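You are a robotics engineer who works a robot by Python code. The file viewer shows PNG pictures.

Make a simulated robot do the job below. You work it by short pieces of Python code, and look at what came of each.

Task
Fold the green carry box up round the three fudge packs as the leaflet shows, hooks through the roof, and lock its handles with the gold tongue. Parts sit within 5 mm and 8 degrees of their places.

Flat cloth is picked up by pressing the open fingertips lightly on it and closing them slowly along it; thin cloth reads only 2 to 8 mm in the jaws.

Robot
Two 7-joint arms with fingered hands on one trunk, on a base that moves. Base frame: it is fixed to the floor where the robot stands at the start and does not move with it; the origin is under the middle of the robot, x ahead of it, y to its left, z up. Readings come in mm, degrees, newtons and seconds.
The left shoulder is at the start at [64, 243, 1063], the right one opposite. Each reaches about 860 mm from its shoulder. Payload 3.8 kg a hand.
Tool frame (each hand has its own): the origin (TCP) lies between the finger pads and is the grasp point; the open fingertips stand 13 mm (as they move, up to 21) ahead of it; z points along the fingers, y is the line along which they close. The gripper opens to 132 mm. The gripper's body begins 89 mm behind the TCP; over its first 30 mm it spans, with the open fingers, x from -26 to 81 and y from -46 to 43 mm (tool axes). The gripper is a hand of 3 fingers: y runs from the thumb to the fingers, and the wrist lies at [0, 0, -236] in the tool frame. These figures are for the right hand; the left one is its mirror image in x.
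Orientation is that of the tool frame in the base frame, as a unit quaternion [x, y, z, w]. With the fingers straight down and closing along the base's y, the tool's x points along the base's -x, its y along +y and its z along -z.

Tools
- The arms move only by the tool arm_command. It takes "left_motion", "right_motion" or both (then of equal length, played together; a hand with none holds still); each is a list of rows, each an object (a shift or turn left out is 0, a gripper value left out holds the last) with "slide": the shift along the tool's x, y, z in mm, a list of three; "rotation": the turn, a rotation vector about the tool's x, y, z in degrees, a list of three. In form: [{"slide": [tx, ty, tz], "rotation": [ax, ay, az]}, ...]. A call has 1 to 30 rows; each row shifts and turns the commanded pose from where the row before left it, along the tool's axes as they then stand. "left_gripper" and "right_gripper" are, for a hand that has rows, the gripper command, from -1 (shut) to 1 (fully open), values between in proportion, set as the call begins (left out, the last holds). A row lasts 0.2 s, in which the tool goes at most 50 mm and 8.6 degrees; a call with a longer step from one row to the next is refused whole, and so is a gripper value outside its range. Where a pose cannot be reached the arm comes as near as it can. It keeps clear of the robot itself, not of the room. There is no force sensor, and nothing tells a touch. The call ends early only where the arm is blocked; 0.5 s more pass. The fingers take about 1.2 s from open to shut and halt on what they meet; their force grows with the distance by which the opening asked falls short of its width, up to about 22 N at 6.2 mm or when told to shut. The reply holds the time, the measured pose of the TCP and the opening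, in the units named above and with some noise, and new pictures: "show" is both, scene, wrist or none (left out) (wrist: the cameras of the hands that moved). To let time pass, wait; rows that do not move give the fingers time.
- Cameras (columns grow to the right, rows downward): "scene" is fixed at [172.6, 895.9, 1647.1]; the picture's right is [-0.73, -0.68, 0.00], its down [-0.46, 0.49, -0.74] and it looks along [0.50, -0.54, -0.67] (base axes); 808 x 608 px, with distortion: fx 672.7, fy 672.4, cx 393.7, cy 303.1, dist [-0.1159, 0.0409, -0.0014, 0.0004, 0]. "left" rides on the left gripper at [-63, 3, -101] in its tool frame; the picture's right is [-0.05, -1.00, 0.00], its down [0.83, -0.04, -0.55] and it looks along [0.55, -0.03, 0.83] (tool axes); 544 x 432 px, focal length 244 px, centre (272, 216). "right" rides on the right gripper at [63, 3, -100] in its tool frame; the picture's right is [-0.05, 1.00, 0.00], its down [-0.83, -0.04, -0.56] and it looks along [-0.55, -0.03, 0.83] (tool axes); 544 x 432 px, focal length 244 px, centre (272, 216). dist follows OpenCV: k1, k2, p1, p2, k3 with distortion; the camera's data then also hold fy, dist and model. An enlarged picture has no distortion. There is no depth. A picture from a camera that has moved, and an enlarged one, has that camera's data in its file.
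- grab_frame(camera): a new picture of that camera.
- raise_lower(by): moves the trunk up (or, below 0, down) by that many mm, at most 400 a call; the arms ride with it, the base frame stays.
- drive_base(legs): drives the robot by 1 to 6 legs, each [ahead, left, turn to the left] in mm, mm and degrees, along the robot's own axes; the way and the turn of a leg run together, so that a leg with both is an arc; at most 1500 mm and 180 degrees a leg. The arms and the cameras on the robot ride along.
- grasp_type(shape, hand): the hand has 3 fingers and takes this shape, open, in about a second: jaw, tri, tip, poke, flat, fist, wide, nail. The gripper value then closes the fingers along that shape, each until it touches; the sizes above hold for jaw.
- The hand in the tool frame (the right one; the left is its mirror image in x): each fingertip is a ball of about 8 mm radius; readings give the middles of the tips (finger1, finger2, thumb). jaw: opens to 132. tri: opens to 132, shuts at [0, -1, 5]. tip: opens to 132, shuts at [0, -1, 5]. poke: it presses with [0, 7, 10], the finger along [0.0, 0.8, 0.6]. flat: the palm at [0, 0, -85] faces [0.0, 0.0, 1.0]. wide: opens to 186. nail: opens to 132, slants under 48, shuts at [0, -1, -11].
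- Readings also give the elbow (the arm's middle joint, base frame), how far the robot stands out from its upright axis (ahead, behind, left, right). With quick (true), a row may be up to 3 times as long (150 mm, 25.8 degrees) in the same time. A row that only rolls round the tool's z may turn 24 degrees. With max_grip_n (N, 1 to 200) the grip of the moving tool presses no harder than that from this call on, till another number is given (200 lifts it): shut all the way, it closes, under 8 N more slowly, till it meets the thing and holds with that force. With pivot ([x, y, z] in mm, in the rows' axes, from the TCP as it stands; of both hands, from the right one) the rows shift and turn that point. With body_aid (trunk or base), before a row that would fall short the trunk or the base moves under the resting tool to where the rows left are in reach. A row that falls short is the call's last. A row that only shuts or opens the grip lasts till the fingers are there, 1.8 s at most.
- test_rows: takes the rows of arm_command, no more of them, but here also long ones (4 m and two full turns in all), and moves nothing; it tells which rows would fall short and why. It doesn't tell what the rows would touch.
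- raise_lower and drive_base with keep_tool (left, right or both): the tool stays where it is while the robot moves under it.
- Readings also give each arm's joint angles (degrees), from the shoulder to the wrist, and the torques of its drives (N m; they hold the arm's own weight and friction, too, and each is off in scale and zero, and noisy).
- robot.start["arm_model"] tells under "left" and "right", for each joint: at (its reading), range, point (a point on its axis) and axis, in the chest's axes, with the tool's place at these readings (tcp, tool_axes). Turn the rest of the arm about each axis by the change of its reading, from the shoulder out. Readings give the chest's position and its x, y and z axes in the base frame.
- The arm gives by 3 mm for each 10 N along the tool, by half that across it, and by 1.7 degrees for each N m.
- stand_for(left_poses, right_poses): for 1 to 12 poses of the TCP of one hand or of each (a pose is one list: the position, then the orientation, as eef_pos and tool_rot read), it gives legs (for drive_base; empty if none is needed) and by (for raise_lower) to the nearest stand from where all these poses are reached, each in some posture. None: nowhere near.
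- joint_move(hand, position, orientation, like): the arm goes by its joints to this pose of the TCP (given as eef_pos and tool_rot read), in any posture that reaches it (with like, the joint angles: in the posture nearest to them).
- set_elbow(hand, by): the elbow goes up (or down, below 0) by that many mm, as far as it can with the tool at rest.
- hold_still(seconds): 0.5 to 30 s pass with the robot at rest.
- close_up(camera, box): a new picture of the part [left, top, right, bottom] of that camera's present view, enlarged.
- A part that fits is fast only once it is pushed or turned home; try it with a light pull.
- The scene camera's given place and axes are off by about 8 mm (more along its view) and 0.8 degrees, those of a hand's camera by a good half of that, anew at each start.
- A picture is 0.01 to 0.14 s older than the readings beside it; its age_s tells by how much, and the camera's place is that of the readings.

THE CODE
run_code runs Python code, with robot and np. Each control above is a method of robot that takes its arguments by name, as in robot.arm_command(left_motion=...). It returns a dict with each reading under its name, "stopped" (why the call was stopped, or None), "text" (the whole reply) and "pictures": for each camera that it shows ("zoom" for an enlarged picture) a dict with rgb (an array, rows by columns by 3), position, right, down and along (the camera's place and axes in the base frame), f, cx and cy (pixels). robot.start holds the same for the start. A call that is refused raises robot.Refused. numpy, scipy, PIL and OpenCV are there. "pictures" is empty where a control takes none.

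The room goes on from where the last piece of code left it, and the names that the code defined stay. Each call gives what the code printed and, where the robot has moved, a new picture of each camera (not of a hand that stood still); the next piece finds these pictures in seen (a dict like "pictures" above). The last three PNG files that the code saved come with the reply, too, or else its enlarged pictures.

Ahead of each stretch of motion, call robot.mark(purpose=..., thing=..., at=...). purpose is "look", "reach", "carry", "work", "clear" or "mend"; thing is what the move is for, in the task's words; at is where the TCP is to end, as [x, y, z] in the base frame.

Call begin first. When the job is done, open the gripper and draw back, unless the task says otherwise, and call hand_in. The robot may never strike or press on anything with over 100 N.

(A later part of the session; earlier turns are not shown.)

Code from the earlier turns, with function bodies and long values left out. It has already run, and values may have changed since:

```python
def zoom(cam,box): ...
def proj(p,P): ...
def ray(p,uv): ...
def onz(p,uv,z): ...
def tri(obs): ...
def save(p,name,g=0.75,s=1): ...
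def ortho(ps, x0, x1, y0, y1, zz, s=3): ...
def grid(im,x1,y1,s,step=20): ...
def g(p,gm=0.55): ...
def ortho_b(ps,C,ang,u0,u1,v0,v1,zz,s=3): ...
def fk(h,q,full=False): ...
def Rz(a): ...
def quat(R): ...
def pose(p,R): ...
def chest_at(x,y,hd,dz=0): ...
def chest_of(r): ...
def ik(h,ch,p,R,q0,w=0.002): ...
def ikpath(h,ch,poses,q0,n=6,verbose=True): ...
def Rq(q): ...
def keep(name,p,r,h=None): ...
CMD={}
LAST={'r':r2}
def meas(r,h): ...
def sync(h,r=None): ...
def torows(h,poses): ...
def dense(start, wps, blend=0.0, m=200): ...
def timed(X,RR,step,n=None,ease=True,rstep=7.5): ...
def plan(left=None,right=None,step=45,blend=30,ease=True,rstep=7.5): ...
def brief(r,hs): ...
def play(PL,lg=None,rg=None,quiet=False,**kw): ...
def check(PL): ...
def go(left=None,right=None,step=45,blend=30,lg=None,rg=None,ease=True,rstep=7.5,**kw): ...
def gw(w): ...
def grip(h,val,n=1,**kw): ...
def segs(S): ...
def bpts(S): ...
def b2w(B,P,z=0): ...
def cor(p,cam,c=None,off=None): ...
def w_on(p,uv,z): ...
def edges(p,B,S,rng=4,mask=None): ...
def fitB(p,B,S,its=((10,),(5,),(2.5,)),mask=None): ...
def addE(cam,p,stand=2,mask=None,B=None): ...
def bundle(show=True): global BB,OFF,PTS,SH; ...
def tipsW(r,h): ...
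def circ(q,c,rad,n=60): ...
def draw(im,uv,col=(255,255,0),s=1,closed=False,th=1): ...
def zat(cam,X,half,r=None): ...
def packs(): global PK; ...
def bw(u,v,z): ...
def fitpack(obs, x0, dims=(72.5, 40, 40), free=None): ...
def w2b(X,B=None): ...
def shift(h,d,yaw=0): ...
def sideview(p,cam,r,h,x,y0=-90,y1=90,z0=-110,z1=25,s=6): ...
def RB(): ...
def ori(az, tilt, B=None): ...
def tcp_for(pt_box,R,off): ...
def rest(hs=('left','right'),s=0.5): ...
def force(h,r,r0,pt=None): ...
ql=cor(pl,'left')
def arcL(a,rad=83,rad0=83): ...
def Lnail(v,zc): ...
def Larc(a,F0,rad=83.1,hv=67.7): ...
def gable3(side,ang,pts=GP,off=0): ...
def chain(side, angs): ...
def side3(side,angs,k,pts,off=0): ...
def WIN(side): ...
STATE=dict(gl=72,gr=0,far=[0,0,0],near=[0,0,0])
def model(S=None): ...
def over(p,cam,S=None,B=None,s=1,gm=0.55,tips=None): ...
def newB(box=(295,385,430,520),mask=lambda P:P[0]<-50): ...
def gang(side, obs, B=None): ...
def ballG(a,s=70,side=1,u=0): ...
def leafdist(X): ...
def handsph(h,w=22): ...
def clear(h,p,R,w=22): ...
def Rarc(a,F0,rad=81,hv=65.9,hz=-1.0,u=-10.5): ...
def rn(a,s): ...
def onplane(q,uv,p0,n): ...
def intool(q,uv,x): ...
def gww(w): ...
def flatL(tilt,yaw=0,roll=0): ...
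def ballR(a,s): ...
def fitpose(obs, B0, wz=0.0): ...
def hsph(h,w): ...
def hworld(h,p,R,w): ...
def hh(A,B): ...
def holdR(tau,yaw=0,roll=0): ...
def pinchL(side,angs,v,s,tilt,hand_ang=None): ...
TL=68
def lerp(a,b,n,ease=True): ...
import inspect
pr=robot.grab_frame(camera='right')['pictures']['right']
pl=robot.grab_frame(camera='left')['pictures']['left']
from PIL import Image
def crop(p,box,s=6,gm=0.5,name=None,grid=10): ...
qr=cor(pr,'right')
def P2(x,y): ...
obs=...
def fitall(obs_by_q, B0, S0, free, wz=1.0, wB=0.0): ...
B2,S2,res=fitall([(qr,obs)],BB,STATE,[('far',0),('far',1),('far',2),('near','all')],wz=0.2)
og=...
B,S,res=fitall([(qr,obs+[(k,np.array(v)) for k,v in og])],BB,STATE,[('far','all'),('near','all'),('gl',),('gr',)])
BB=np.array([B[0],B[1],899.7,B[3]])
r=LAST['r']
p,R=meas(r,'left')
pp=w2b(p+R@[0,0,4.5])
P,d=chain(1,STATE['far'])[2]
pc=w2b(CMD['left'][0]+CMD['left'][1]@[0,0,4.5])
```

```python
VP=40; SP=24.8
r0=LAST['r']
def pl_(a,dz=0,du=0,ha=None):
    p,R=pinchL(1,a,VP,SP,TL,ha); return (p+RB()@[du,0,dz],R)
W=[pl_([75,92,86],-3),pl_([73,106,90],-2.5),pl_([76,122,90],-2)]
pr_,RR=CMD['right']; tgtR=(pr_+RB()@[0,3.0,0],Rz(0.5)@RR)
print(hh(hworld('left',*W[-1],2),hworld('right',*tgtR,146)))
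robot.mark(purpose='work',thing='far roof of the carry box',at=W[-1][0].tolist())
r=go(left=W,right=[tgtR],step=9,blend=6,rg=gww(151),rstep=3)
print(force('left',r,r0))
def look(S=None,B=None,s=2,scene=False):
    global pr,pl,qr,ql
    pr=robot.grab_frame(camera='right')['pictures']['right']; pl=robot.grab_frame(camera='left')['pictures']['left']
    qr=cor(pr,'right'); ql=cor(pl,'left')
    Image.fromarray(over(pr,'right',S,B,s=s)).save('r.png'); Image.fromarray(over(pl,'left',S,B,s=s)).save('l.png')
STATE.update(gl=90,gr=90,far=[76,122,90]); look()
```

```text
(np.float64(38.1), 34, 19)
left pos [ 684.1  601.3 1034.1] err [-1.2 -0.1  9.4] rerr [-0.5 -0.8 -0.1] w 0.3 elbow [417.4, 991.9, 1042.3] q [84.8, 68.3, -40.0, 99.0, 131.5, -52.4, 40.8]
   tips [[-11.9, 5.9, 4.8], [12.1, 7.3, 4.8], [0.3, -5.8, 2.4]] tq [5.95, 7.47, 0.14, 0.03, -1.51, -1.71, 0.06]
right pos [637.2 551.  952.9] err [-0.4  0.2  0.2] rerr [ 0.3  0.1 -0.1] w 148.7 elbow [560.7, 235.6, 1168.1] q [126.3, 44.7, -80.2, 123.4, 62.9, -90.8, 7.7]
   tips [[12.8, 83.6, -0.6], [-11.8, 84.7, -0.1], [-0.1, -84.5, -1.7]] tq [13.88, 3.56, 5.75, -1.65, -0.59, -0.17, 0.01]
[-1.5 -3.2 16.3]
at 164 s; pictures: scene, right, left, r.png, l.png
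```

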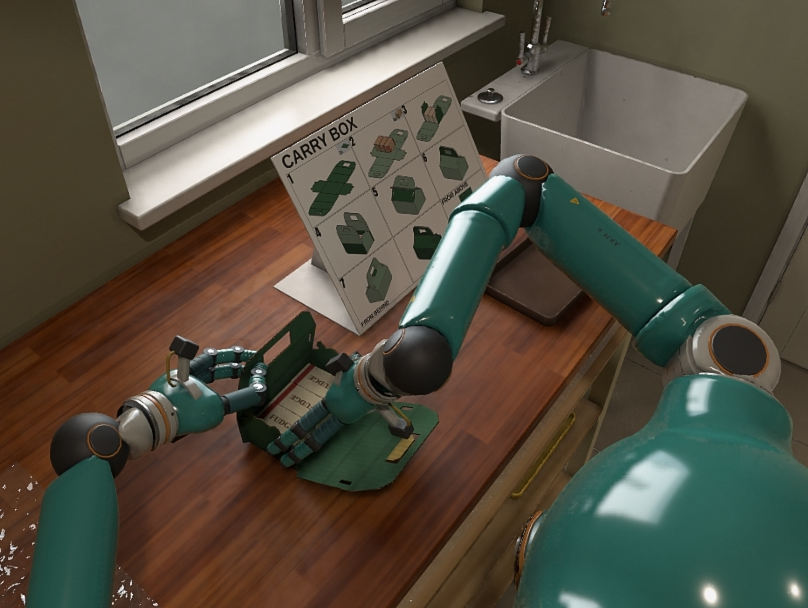

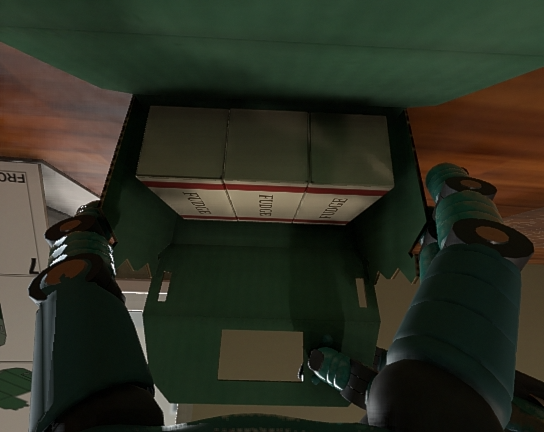

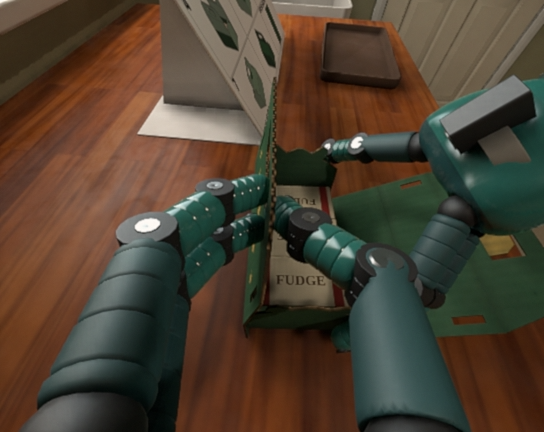

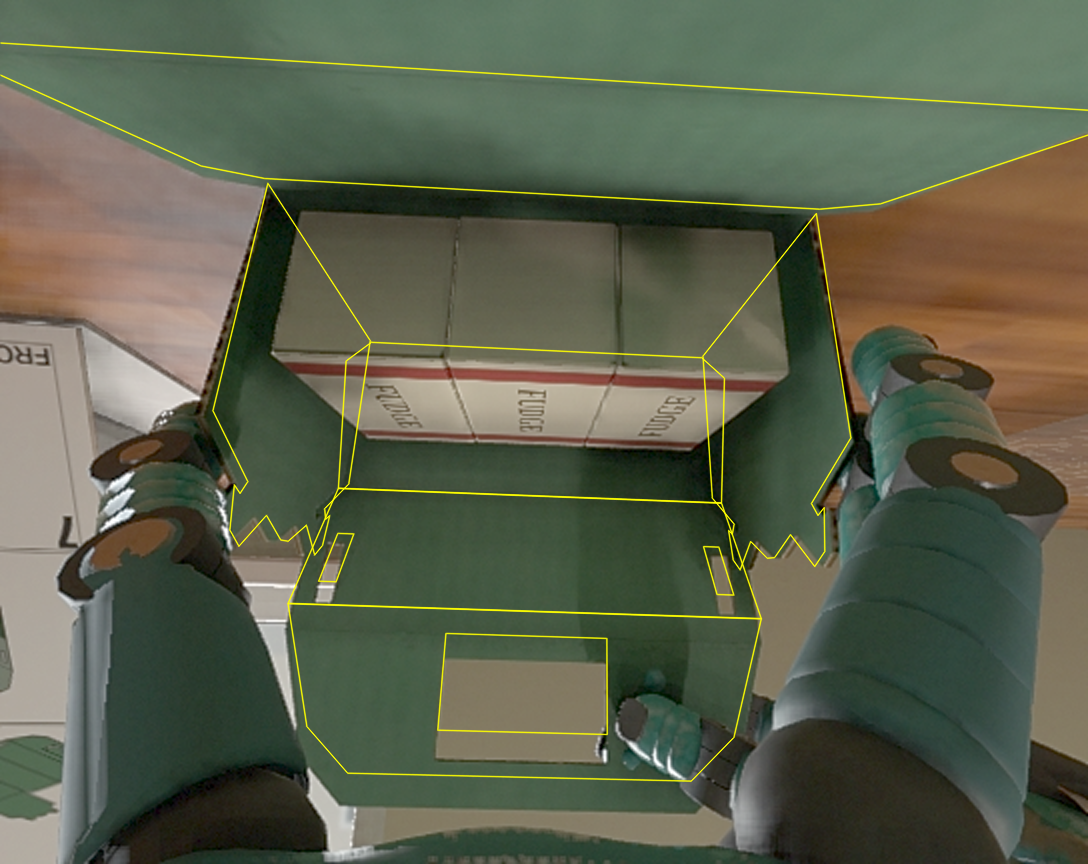

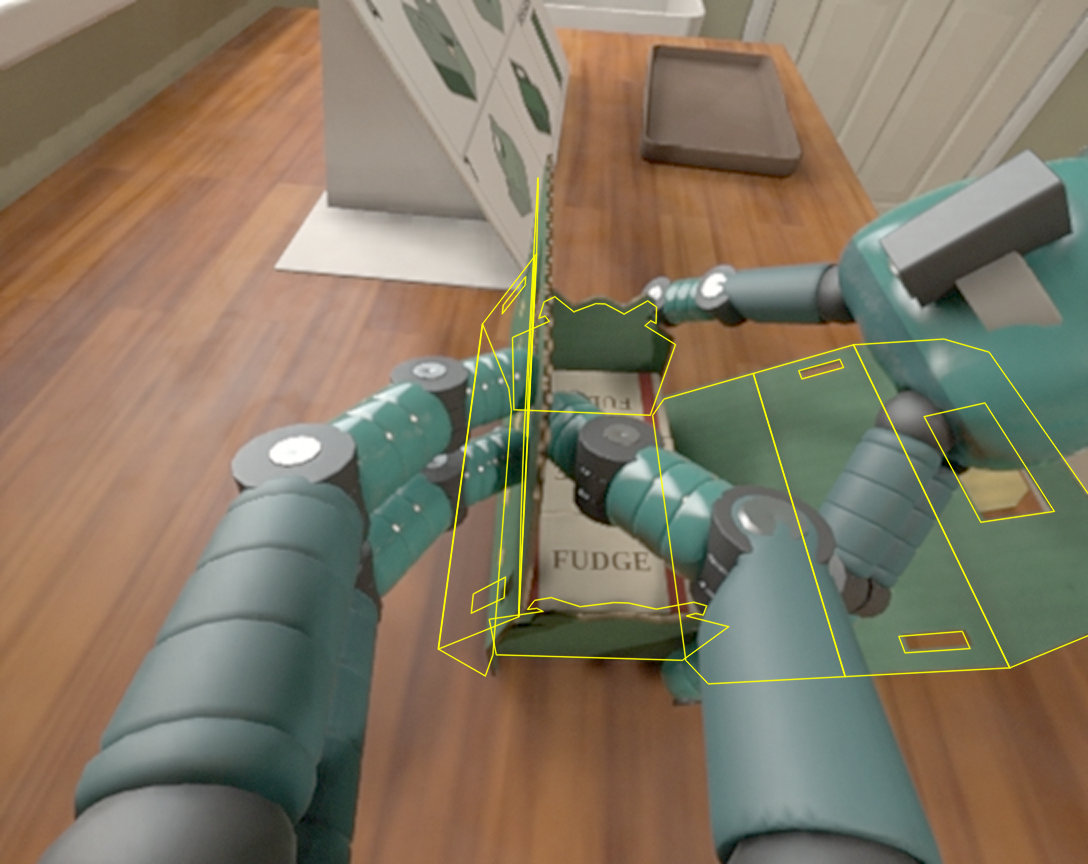

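```python
crop(pr,(110,80,280,300),5,name='a.png'); crop(pr,(280,80,450,300),5,name='b.png'); crop(pr,(130,260,400,410),4,name='c.png')
print(w2b(tipsW(r,'left')))
```

```text
[[ 35.2  35.5 143.8]
 [ 36.9  44.2 121.5]
 [ 23.7  42.2 133.2]]
at 164 s; pictures: a.png, b.png, c.png
```

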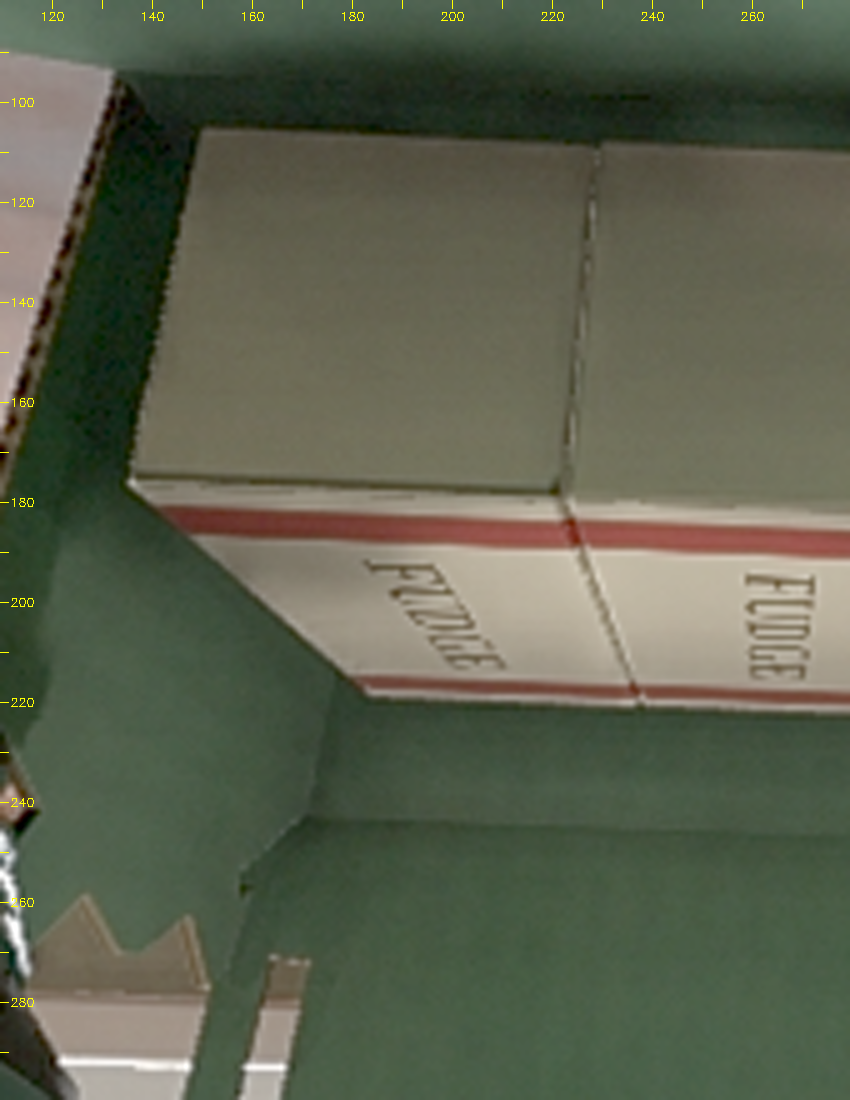

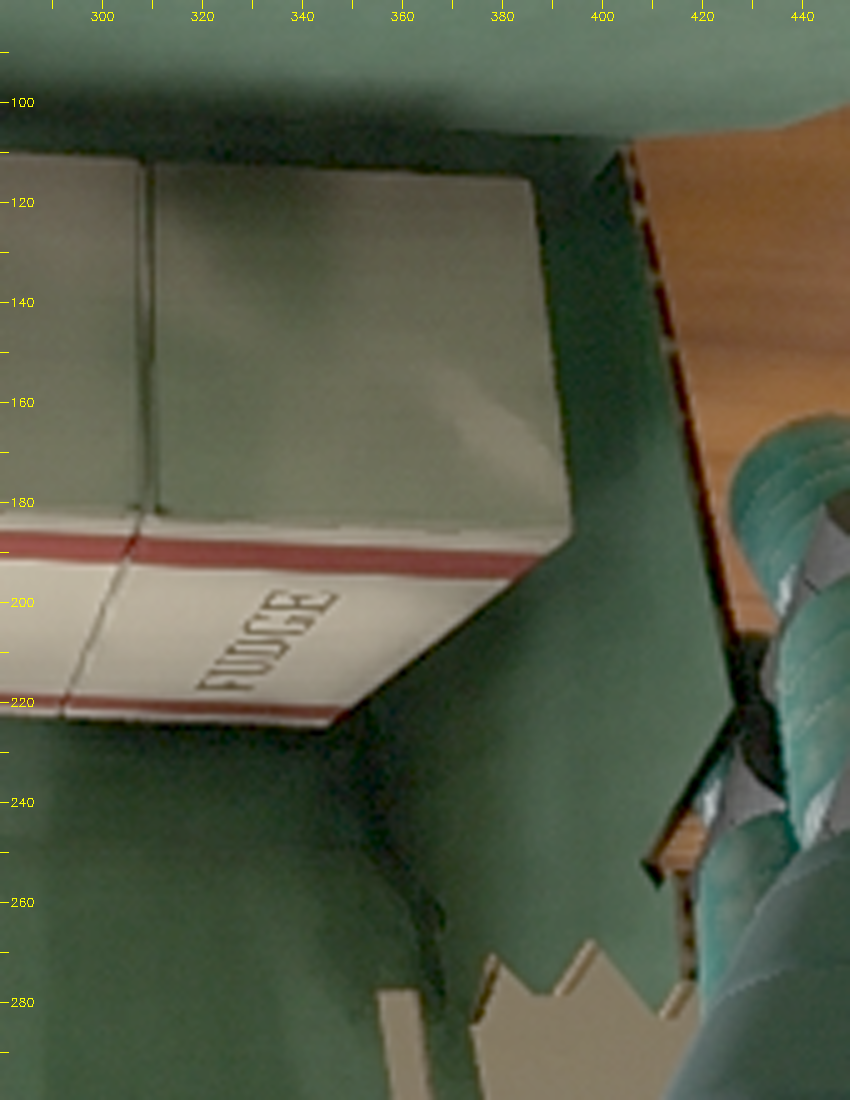

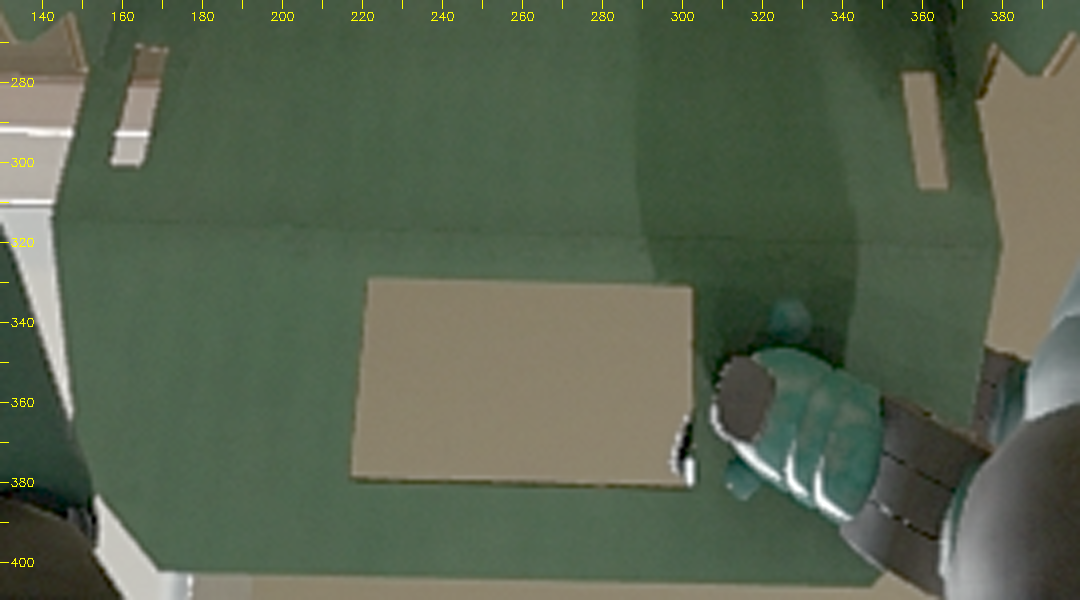

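```python
O=[(('near',0,(-68.6,0)),(132.5,93.5)),(('near',0,(68.6,0)),(406,107.5)),(('near',0,(78.4,8.2)),(437,105)),
(('far',2,(-26.3,7.6)),(221.5,329)),(('far',2,(26.3,7.6)),(302.5,331)),(('far',2,(-26.3,35.4)),(217.5,379)),(('far',2,(26.3,35.4)),(303,381.5)),
(('far',1,(-65.6,22.1)),(171.5,271)),(('far',1,(-65.6,42.1)),(165,301)),(('far',1,(65.6,22.1)),(355,277.5)),(('far',1,(65.6,42.1)),(359,306.5)),
(('far',2,(-52.1,47.4)),(169.5,402)),(('far',2,(52.1,47.4)),(347.5,406)),(('far',2,(-78.4,0)),(142.5,314)),(('far',2,(78.4,0)),(379.5,321)),
(('gr',(0,83.1),-.4),(135.5,270.5)),(('gr',(-12,77.6),-.4),(127,258.5)),(('gr',(12,77.6),-.4),(147,263)),(('gr',(21.5,86),-.4),(151,277.5)),(('gr',(-23.4,71),-.4),(117.5,242)),(('gr',(41.4,59.3),-.8),(171,243)),
(('gl',(0,83.1),-.4),(388,279)),(('gl',(-12,77.6),-.4),(398,267.5)),(('gl',(12,77.6),-.4),(378,270.5)),(('gl',(21.5,86),-.4),(374,285)),(('gl',(-21.5,86),-.4),(412,283)),(('gl',(-41.4,59.3),0),(428,220)),(('gl',(-23.4,71),-.4),(408,252))]
O=[(k,np.array(v,float)) for k,v in O]
FREE=[('far',0),('far',1),('far',2),('near','all'),('gl',),('gr',)]
STATE['far']=[88,104,92]
B,S,res=fitall([(qr,O)],BB,STATE,FREE); print(B,S,res,(B[:3]-BB[:3])@RB())
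Image.fromarray(over(pr,'right',S,B,s=2)).save('c.png')
Image.fromarray(over(pl,'left',S,B,s=2)).save('b.png')
```

```text
[664.4 552.8 900.    9.5] {'gl': np.float64(87.28433803212828), 'gr': np.float64(86.75766335726951), 'far': [np.float64(88.81674335129236), np.float64(106.7923682601477), np.float64(93.97517298233234)], 'near': [np.float64(30.26670300724406), np.float64(30.26670300724406), np.float64(30.26670300724406)]} [ 0.5 -0.4  0.2 -0.2 -0.6 -0.1 -0.2 -0.2  0.   0.1 -0.8  0.2  0.1 -0.   0.9  0.9  0.2 -0.2 -0.6  0.8  0.1  0.4  0.2  0.2 -0.6  0.2 -0.4 -0.4  0.7
 -0.1 -0.  -0.3 -0.2 -0.5  0.3 -0.3 -0.  -0.2  0.1 -0.4  0.2 -0.6  0.6  0.1  0.2  0.1  0.2  0.3 -0.4 -0.  -0.4  0.3 -0.3  0.1  0.1  0.2] [ 2.1 -0.3  0.3]
at 164 s; pictures: c.png, b.png
```

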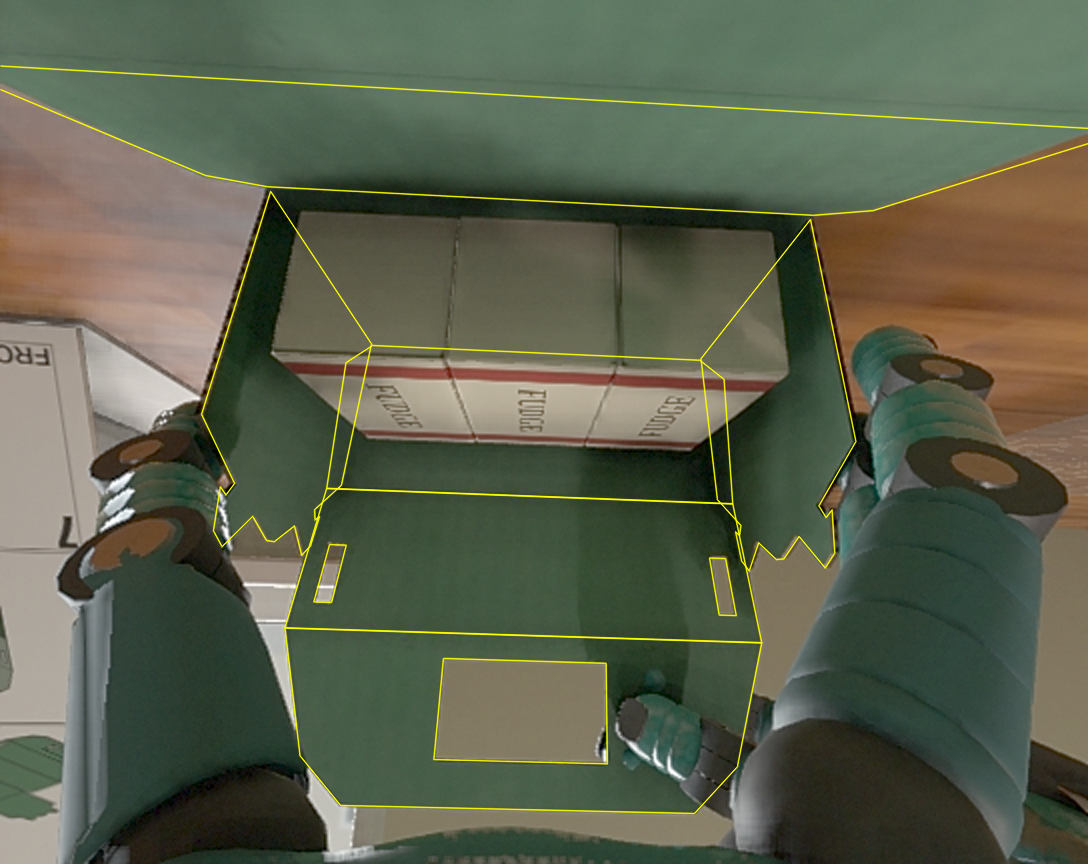

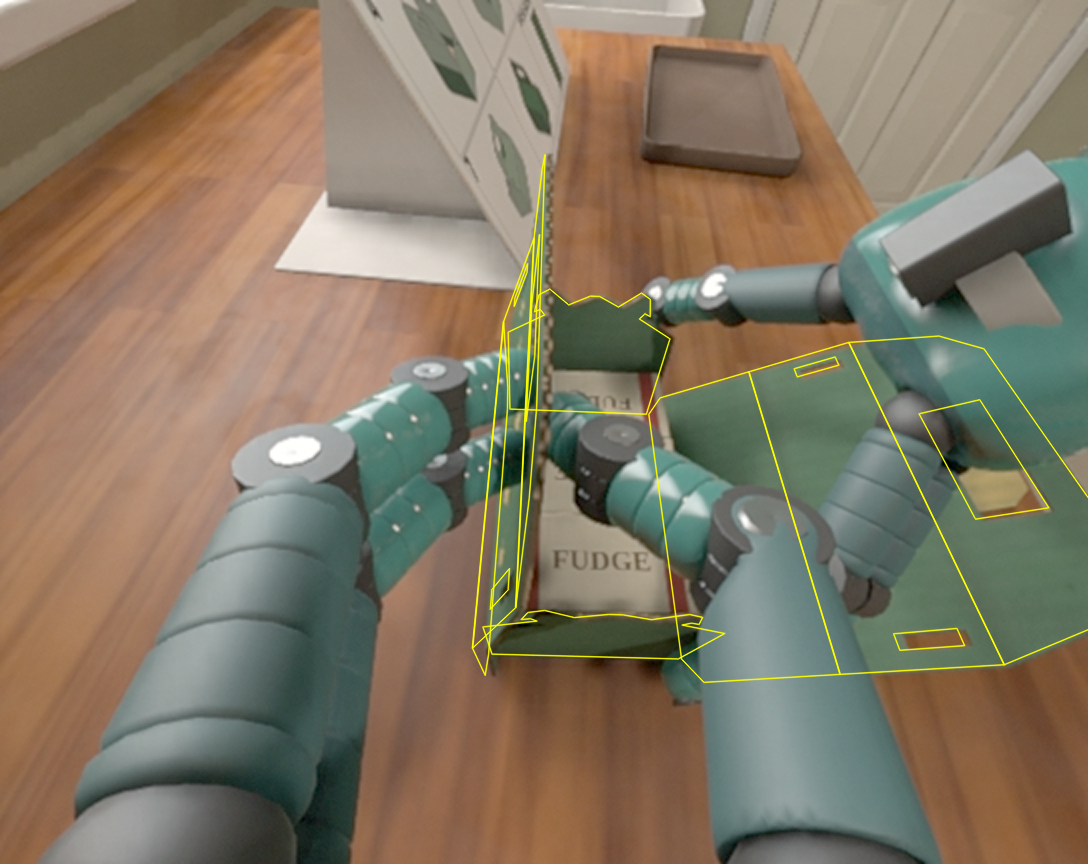

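```python
x=robot.grab_frame(camera='right'); print(x.keys()); print(x['text'][:1500])
```

```text
dict_keys(['stopped', 'text', 'taken', 'pictures'])
taken
at 164 s; pictures: none, as the robot has not moved
```

```python
BB=np.array([663.0,552.8,899.7,9.4])
W=[pl_([83,127,90],-4)]
robot.mark(purpose='work',thing='far roof of the carry box',at=W[-1][0].tolist())
r=go(left=W,right=[CMD['right']],step=3,blend=6,rg=gww(147.5),rstep=3)
print(force('left',r,r0), w2b(meas(r,'left')[0]))
STATE.update(gl=90,gr=90,far=[83,127,90]); look()
```

```text
left pos [ 674.8  598.4 1031. ] err [-0.5 -1.2  9.5] rerr [-0.5 -0.8 -0.2] w 0.3 elbow [413.4, 994.9, 1040.0] q [83.7, 69.3, -39.6, 101.4, 131.2, -51.2, 41.5]
   tips [[-11.7, 5.3, 3.7], [12.1, 8.4, 4.9], [0.0, -7.3, 3.2]] tq [5.66, 7.77, 0.61, 0.1, -1.37, -1.41, 0.1]
right pos [636.8 550.9 953.4] err [-0.8  0.1  0.7] rerr [ 0.2  0.1 -0.1] w 147.1 elbow [562.0, 239.1, 1169.5] q [126.3, 44.7, -80.1, 123.5, 62.9, -90.8, 7.7]
   tips [[11.8, 82.4, 1.1], [-12.4, 81.9, 0.2], [0.6, -81.8, 0.4]] tq [12.97, 3.64, 5.28, -1.92, -0.49, -0.11, 0.01]
[-2.1 -2.6 15.6] [ 19.1  43.1 131.3]
at 165 s; pictures: scene, left, r.png, l.png
```

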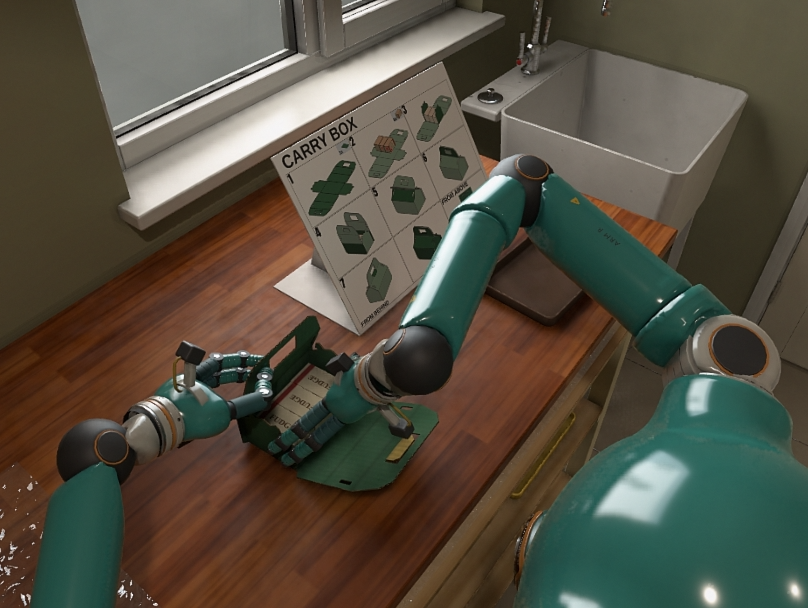

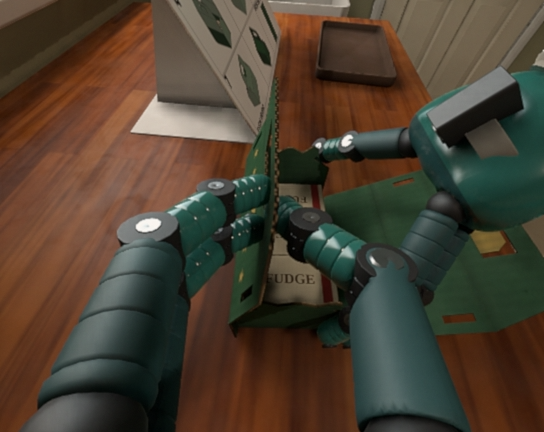

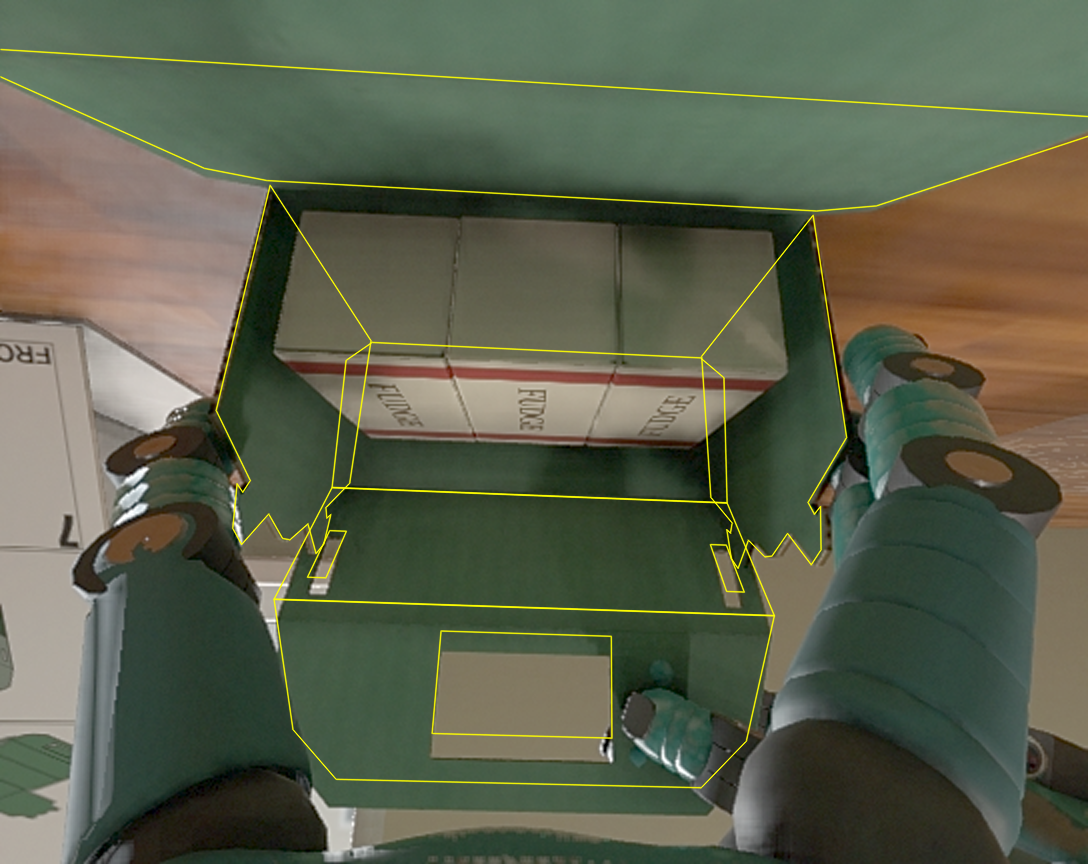

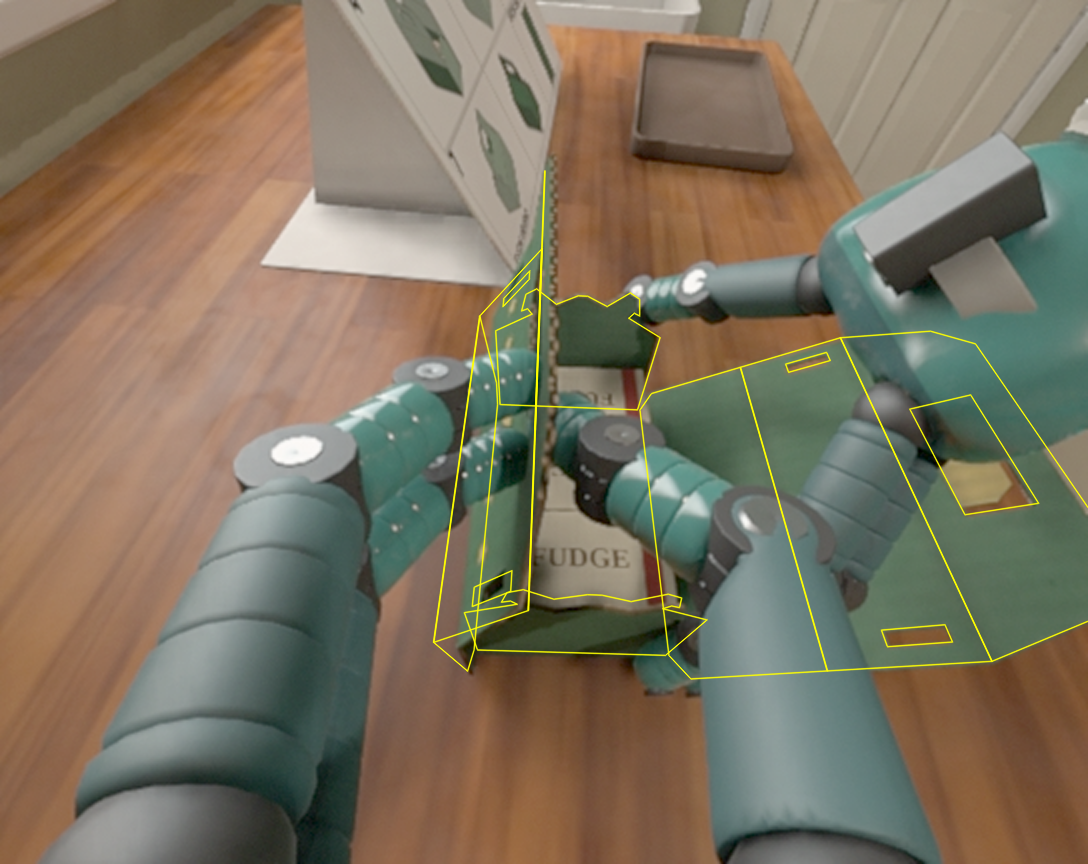

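```python
z1=zoom('right',[105,235,205,315]); z2=zoom('right',[335,235,435,315])
save(z1,'a.png',0.45,2); save(z2,'b.png',0.45,2); crop(pr,(110,230,430,410),3,name='c.png')
print(z1['f'],z1['cx'],z1['cy'])
```

```text
1319.8 903.8 -102.6
at 165 s; pictures: a.png, b.png, c.png
```

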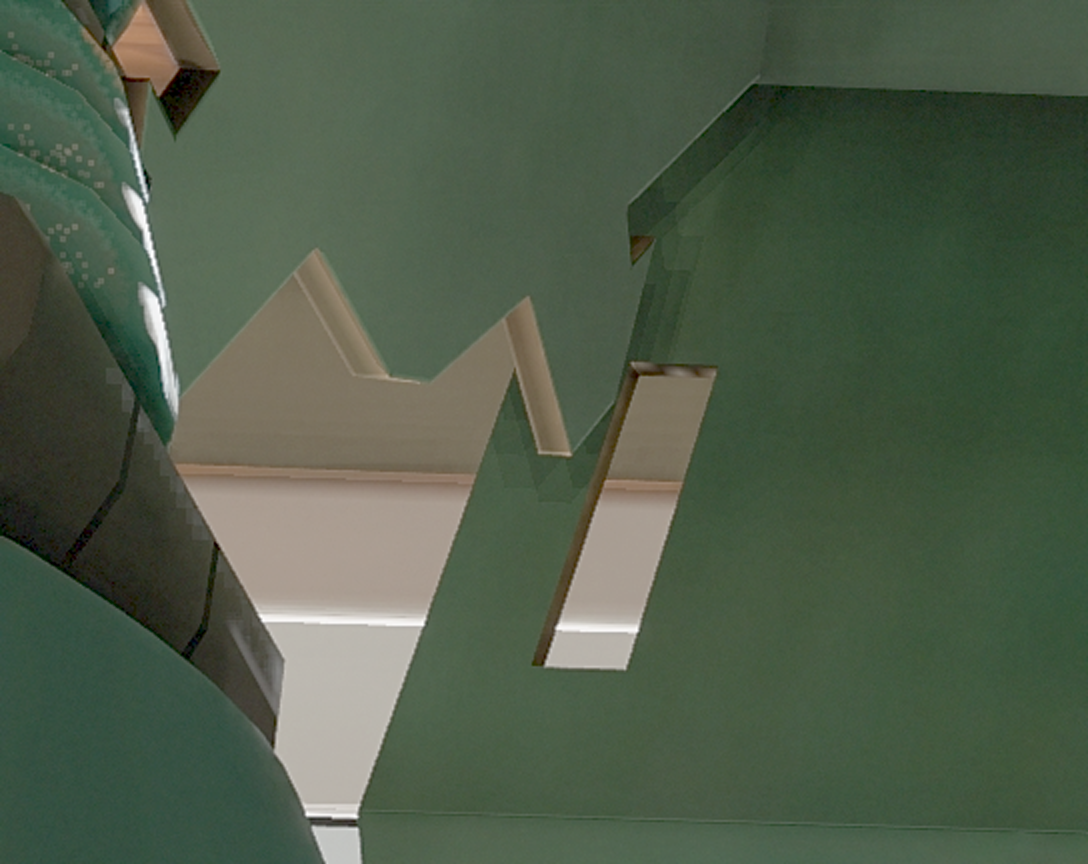

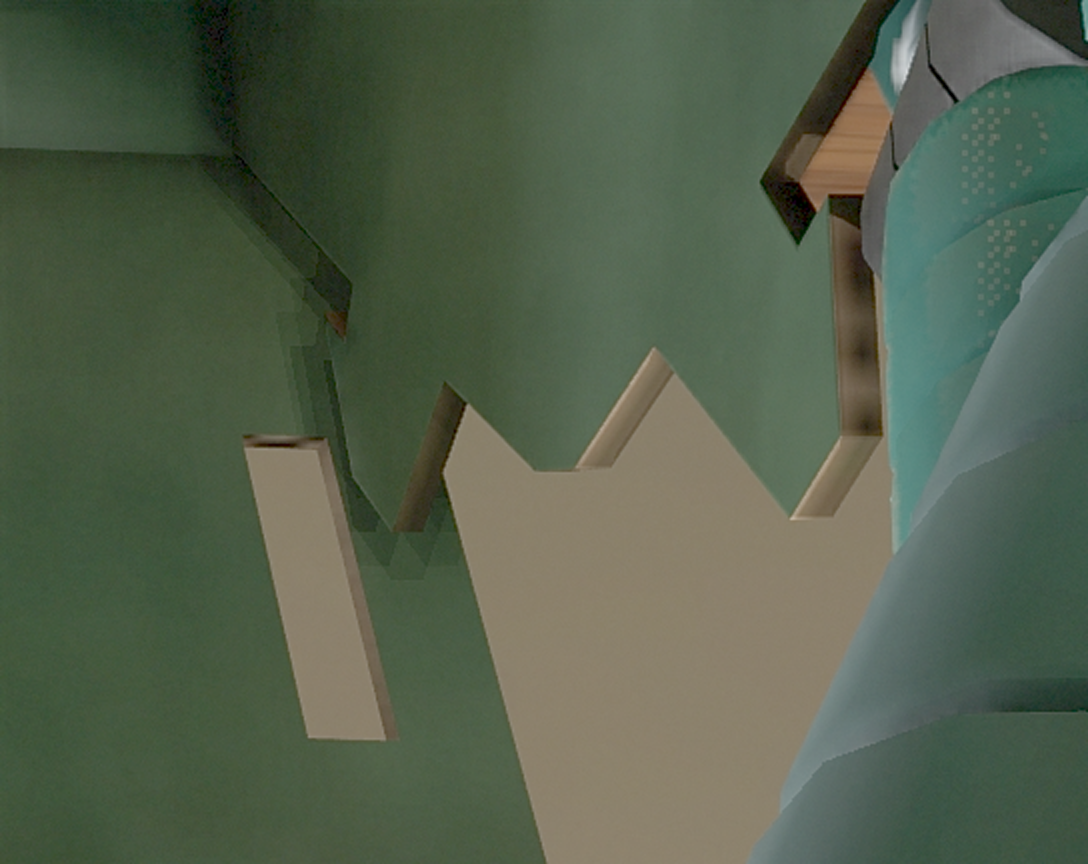

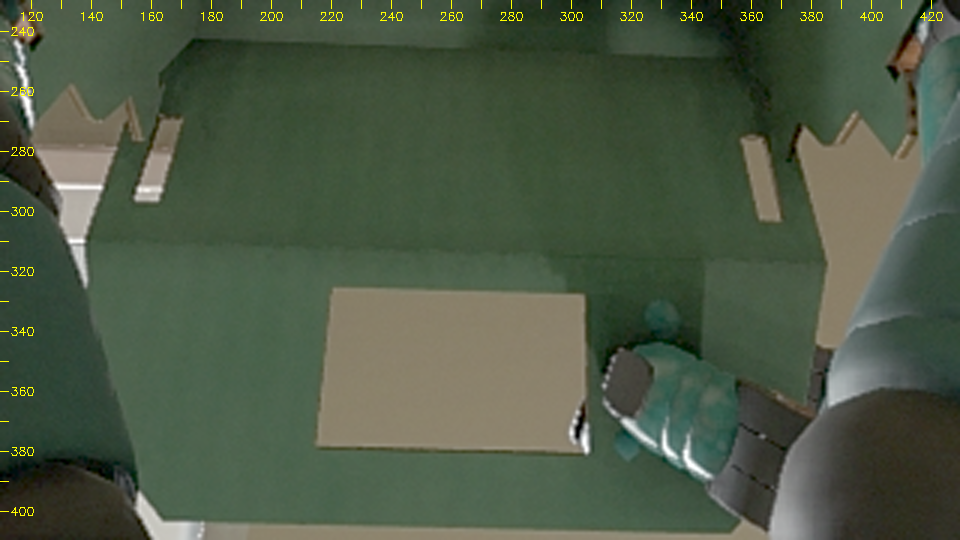

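```python
def Z(L): return [(k,P2(*v)) for k,v in L]
i_=-0.8
O1=Z([(('gr',(-12,77.6),i_),(317,249)),(('gr',(12,77.6),i_),(528,297)),(('gr',(21.5,86),i_),(571,456)),(('gr',(26.4,82.7),i_),(614,403)),(('gr',(41.4,59.3),i_),(757,82)),(('gr',(23.4,71),i_),(628,207)),(('gr',(25.5,74.2),i_),(632,266)),(('gr',(-23.4,71),i_),(219,70)),(('gr',(-25.5,74.2),i_),(176,137)),
(('far',1,(-65.6,22.1),i_),(718,366)),(('far',1,(-71.5,22.1),i_),(631,362)),(('far',1,(-71.5,42.1),i_),(532,665)),(('far',1,(-65.6,42.1),i_),(628,669)),(('far',1,(-78.4,50.6),i_),(358,812))])
O2=Z([(('gl',(-12,77.6),i_),(654,348)),(('gl',(12,77.6),i_),(445,381)),(('gl',(21.5,86),i_),(393,531)),(('gl',(26.4,82.7),i_),(351,473)),(('gl',(41.4,59.3),i_),(236,156)),(('gl',(23.4,71),i_),(352,286)),(('gl',(25.5,74.2),i_),(346,338)),(('gl',(-23.4,71),i_),(761,181)),(('gl',(-25.5,74.2),i_),(798,245)),(('gl',(-21.5,86),i_),(791,520)),(('gl',(-26.4,82.7),i_),(839,436)),(('gl',(-28.4,72.7),i_),(828,196)),
(('far',1,(65.6,22.1),i_),(243,435)),(('far',1,(71.5,22.1),i_),(327,437)),(('far',1,(71.5,42.1),i_),(398,741)),(('far',1,(65.6,42.1),i_),(307,738))])
O0=[(k,np.array(v,float)) for k,v in [(('near',0,(-68.6,0)),(132.5,93.5)),(('near',0,(68.6,0)),(406,107.5)),(('far',2,(-26.3,7.6)),(220,325.5)),(('far',2,(26.3,7.6)),(304.5,327.5)),(('far',2,(-26.3,35.4)),(215,378.5)),(('far',2,(26.3,35.4)),(305.5,380.5)),(('far',2,(-52.1,47.4)),(165,402.5)),(('far',2,(52.1,47.4)),(353.5,407))]]
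STATE['far']=[90,113,96]
B,S,res=fitall([(cor(z1,'right'),O1),(cor(z2,'right'),O2),(qr,O0)],BB,STATE,[('far',0),('far',1),('far',2),('gl',),('gr',)],wz=0.3); print(B,S,res,(B[:3]-BB[:3])@RB())
print('hook v',gable3(1,S['gl'],[(26.4,82.7)]),gable3(-1,S['gr'],[(26.4,82.7)]))
```

```text
[664.4 552.9 900.1   9.9] {'gl': np.float64(88.21884374392907), 'gr': np.float64(88.86675817216423), 'far': [np.float64(89.47620785495275), np.float64(114.84861948209357), np.float64(96.93852109531333)], 'near': [np.float64(29.944987607103787), np.float64(29.944987607103787), np.float64(29.944987607103787)]} [-0.1 -0.3  0.  -0.1 -0.  -0.2 -0.   0.   0.3 -0.4  0.   0.1  0.  -0.1 -0.  -0.1  0.  -0.4  0.4  0.2  0.1  0.2 -0.3 -0.2 -0.1 -0.3  0.  -0.9  0.
 -0.1 -0.   0.1  0.   0.2  0.3  0.6 -0.1 -0.4  0.1  0.2  0.   0.4 -0.1  0.  -0.1 -0.  -0.2 -0.2 -0.   0.  -0.   0.4 -0.4  0.3 -0.1  0.4  0.3 -0.
 -0.  -0.   0.9 -0.1  0.  -0.5  0.  -0.1  0.1  0.3 -0.3 -0.1  0.2  0.3 -0.   0.2 -0.9  0.4] [ 1.4 -0.1  0.4]
hook v [[26.4 71.2 81.9]] [[ 26.4 -70.2  81.9]]
at 165 s; pictures: none, as the robot has not moved
```

```python
STATE.update(S)
robot.mark(purpose='work',thing='gables of the carry box',at=CMD['right'][0].tolist())
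r=go(right=[shift('right',(0,-0.4,0))],step=3,rg=gww(144.3))
z1=zoom('right',[105,235,205,315]); z2=zoom('right',[335,235,435,315])
def overz(z,cam,name,S=None,B=None,s=2,gm=0.45):
    Image.fromarray(over(z,cam,S,B,s=s,gm=gm)).save(name)
save(z1,'a.png',0.45,2); save(z2,'b.png',0.45,2)
```

```text
right pos [636.5 548.8 952.9] err [-1.1 -1.6  0.2] rerr [ 0.5 -0.   0.1] w 129.3 elbow [562.1, 237.7, 1169.4] q [126.3, 44.9, -80.1, 123.5, 62.9, -90.7, 7.7]
   tips [[11.7, 73.0, 5.5], [-12.3, 69.1, 6.6], [0.3, -70.5, 5.7]] tq [12.24, 3.28, 4.7, -1.73, -0.52, -0.03, -0.05]
at 166 s; pictures: scene, right, a.png, b.png
```

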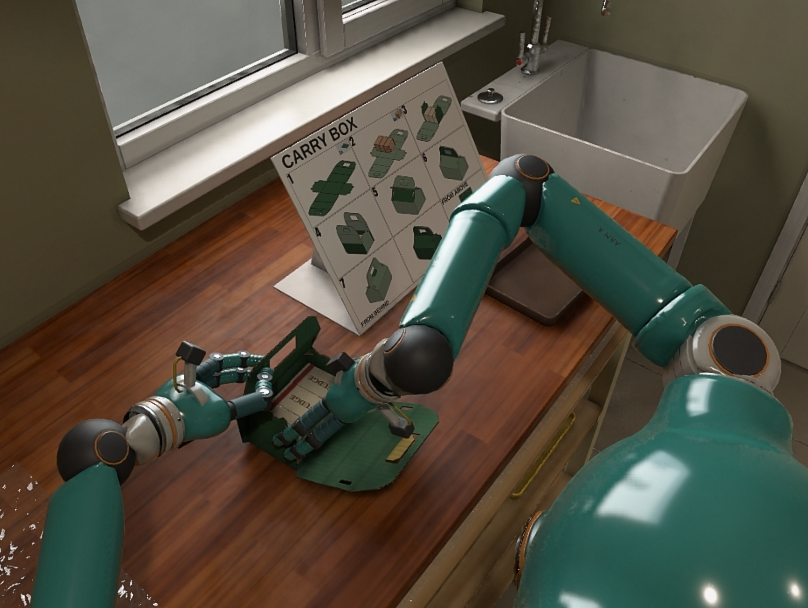

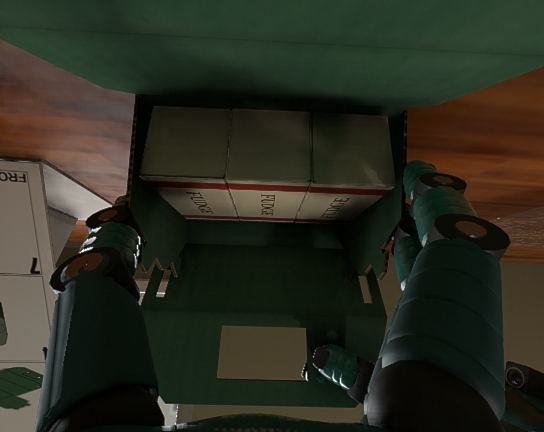

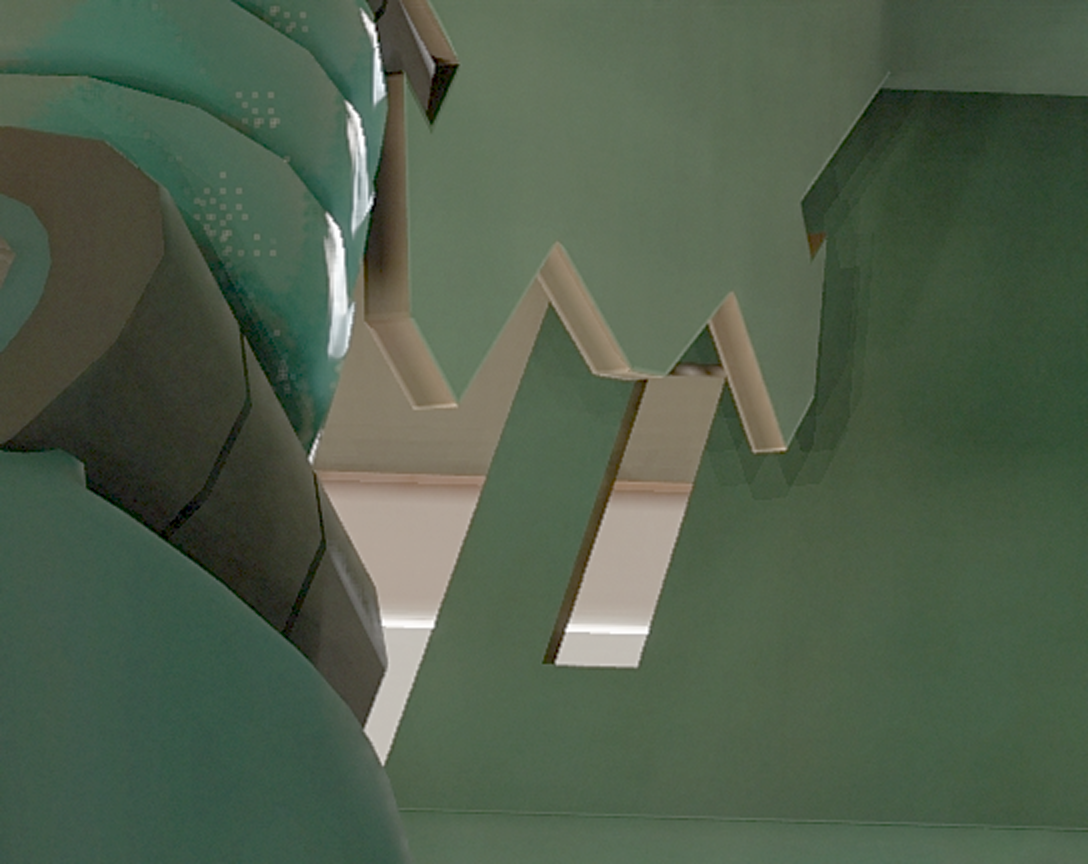

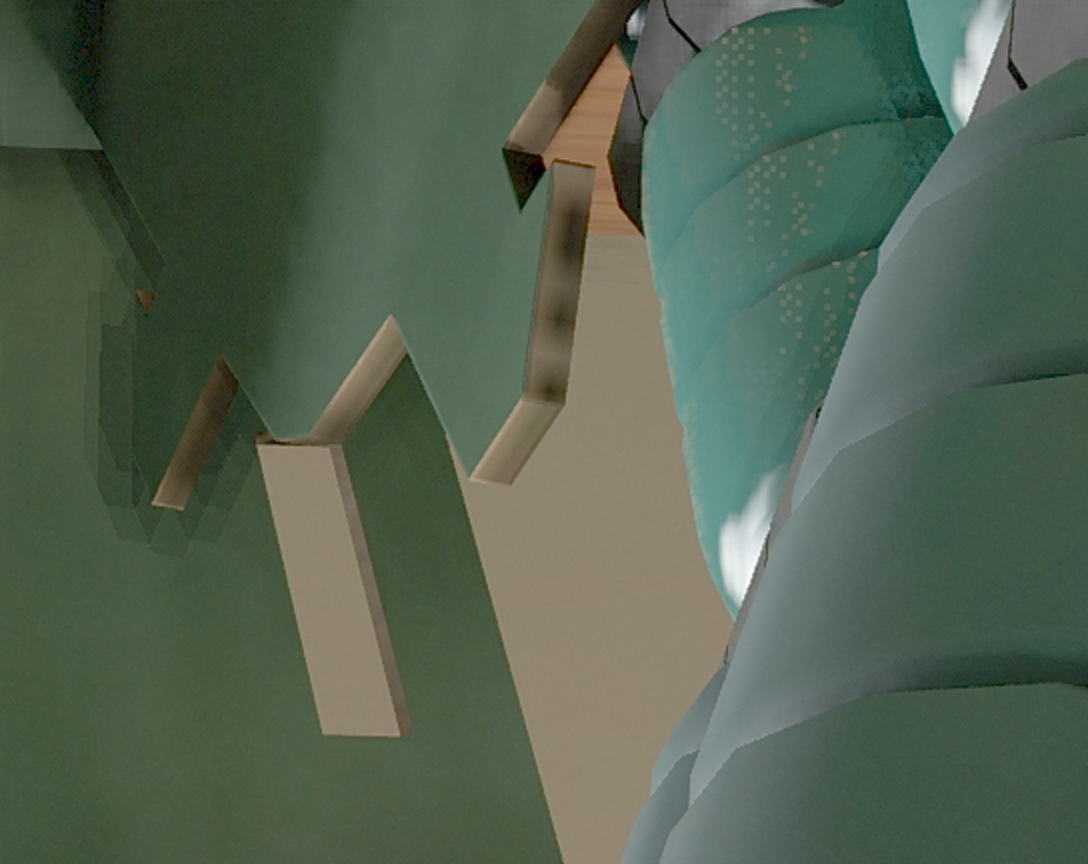

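```python
r=rest(('right',),0.8); print(r['text'][:1800])
```

```text
right pos [637.4 549.9 952.7] err [-0.2 -0.5  0. ] rerr [0.4 0.1 0.2] w 130.3 elbow [561.8, 235.9, 1165.9] q [126.2, 44.9, -80.1, 123.5, 62.9, -90.7, 7.6]
   tips [[11.6, 74.0, 5.6], [-12.0, 72.4, 6.2], [0.5, -74.4, 3.5]] tq [13.4, 3.1, 5.4, -2.07, -0.41, -0.34, 0.02]
time_s: 166.9
left_eef_pos: [674.6, 598.3, 1030.8]
left_tool_rot: [0.538, 0.627, -0.361, 0.433]
left_gripper_width: 0.3
left_shape: jaw
left_fingertips: [[-11.7, 5.3, 3.7], [12.1, 8.4, 4.9], [0.0, -7.3, 3.2]]
left_joint angles: [83.7, 69.3, -39.6, 101.4, 131.2, -51.2, 41.5]
left_joint torques: [6.13, 7.55, 0.86, -0.17, -1.38, -1.39, 0.1]
left_elbow: [413.4, 994.9, 1040.0]
right_eef_pos: [637.4, 549.9, 952.7]
right_tool_rot: [-0.125, 0.931, 0.012, 0.343]
right_gripper_width: 130.3
right_shape: wide
right_fingertips: [[11.6, 74.0, 5.6], [-12.0, 72.4, 6.2], [0.5, -74.4, 3.5]]
right_joint angles: [126.2, 44.9, -80.1, 123.5, 62.9, -90.7, 7.6]
right_joint torques: [13.4, 3.1, 5.4, -2.07, -0.41, -0.34, 0.02]
right_elbow: [561.8, 235.9, 1165.9]
trunk travel left (down, up): [-374.0, 108.0]
robot x, y, heading: [146.3, 499.2, 4.8]
stands out: [584.0, 280.0, 545.0, 361.0]
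chest position: [185.1, 504.8, 1075.7]
chest axes: [[0.8915, 0.0766, -0.4465], [-0.0855, 0.9963, 0.0003], [0.4449, 0.0379, 0.8948]]
at 167 s; pictures: scene
```

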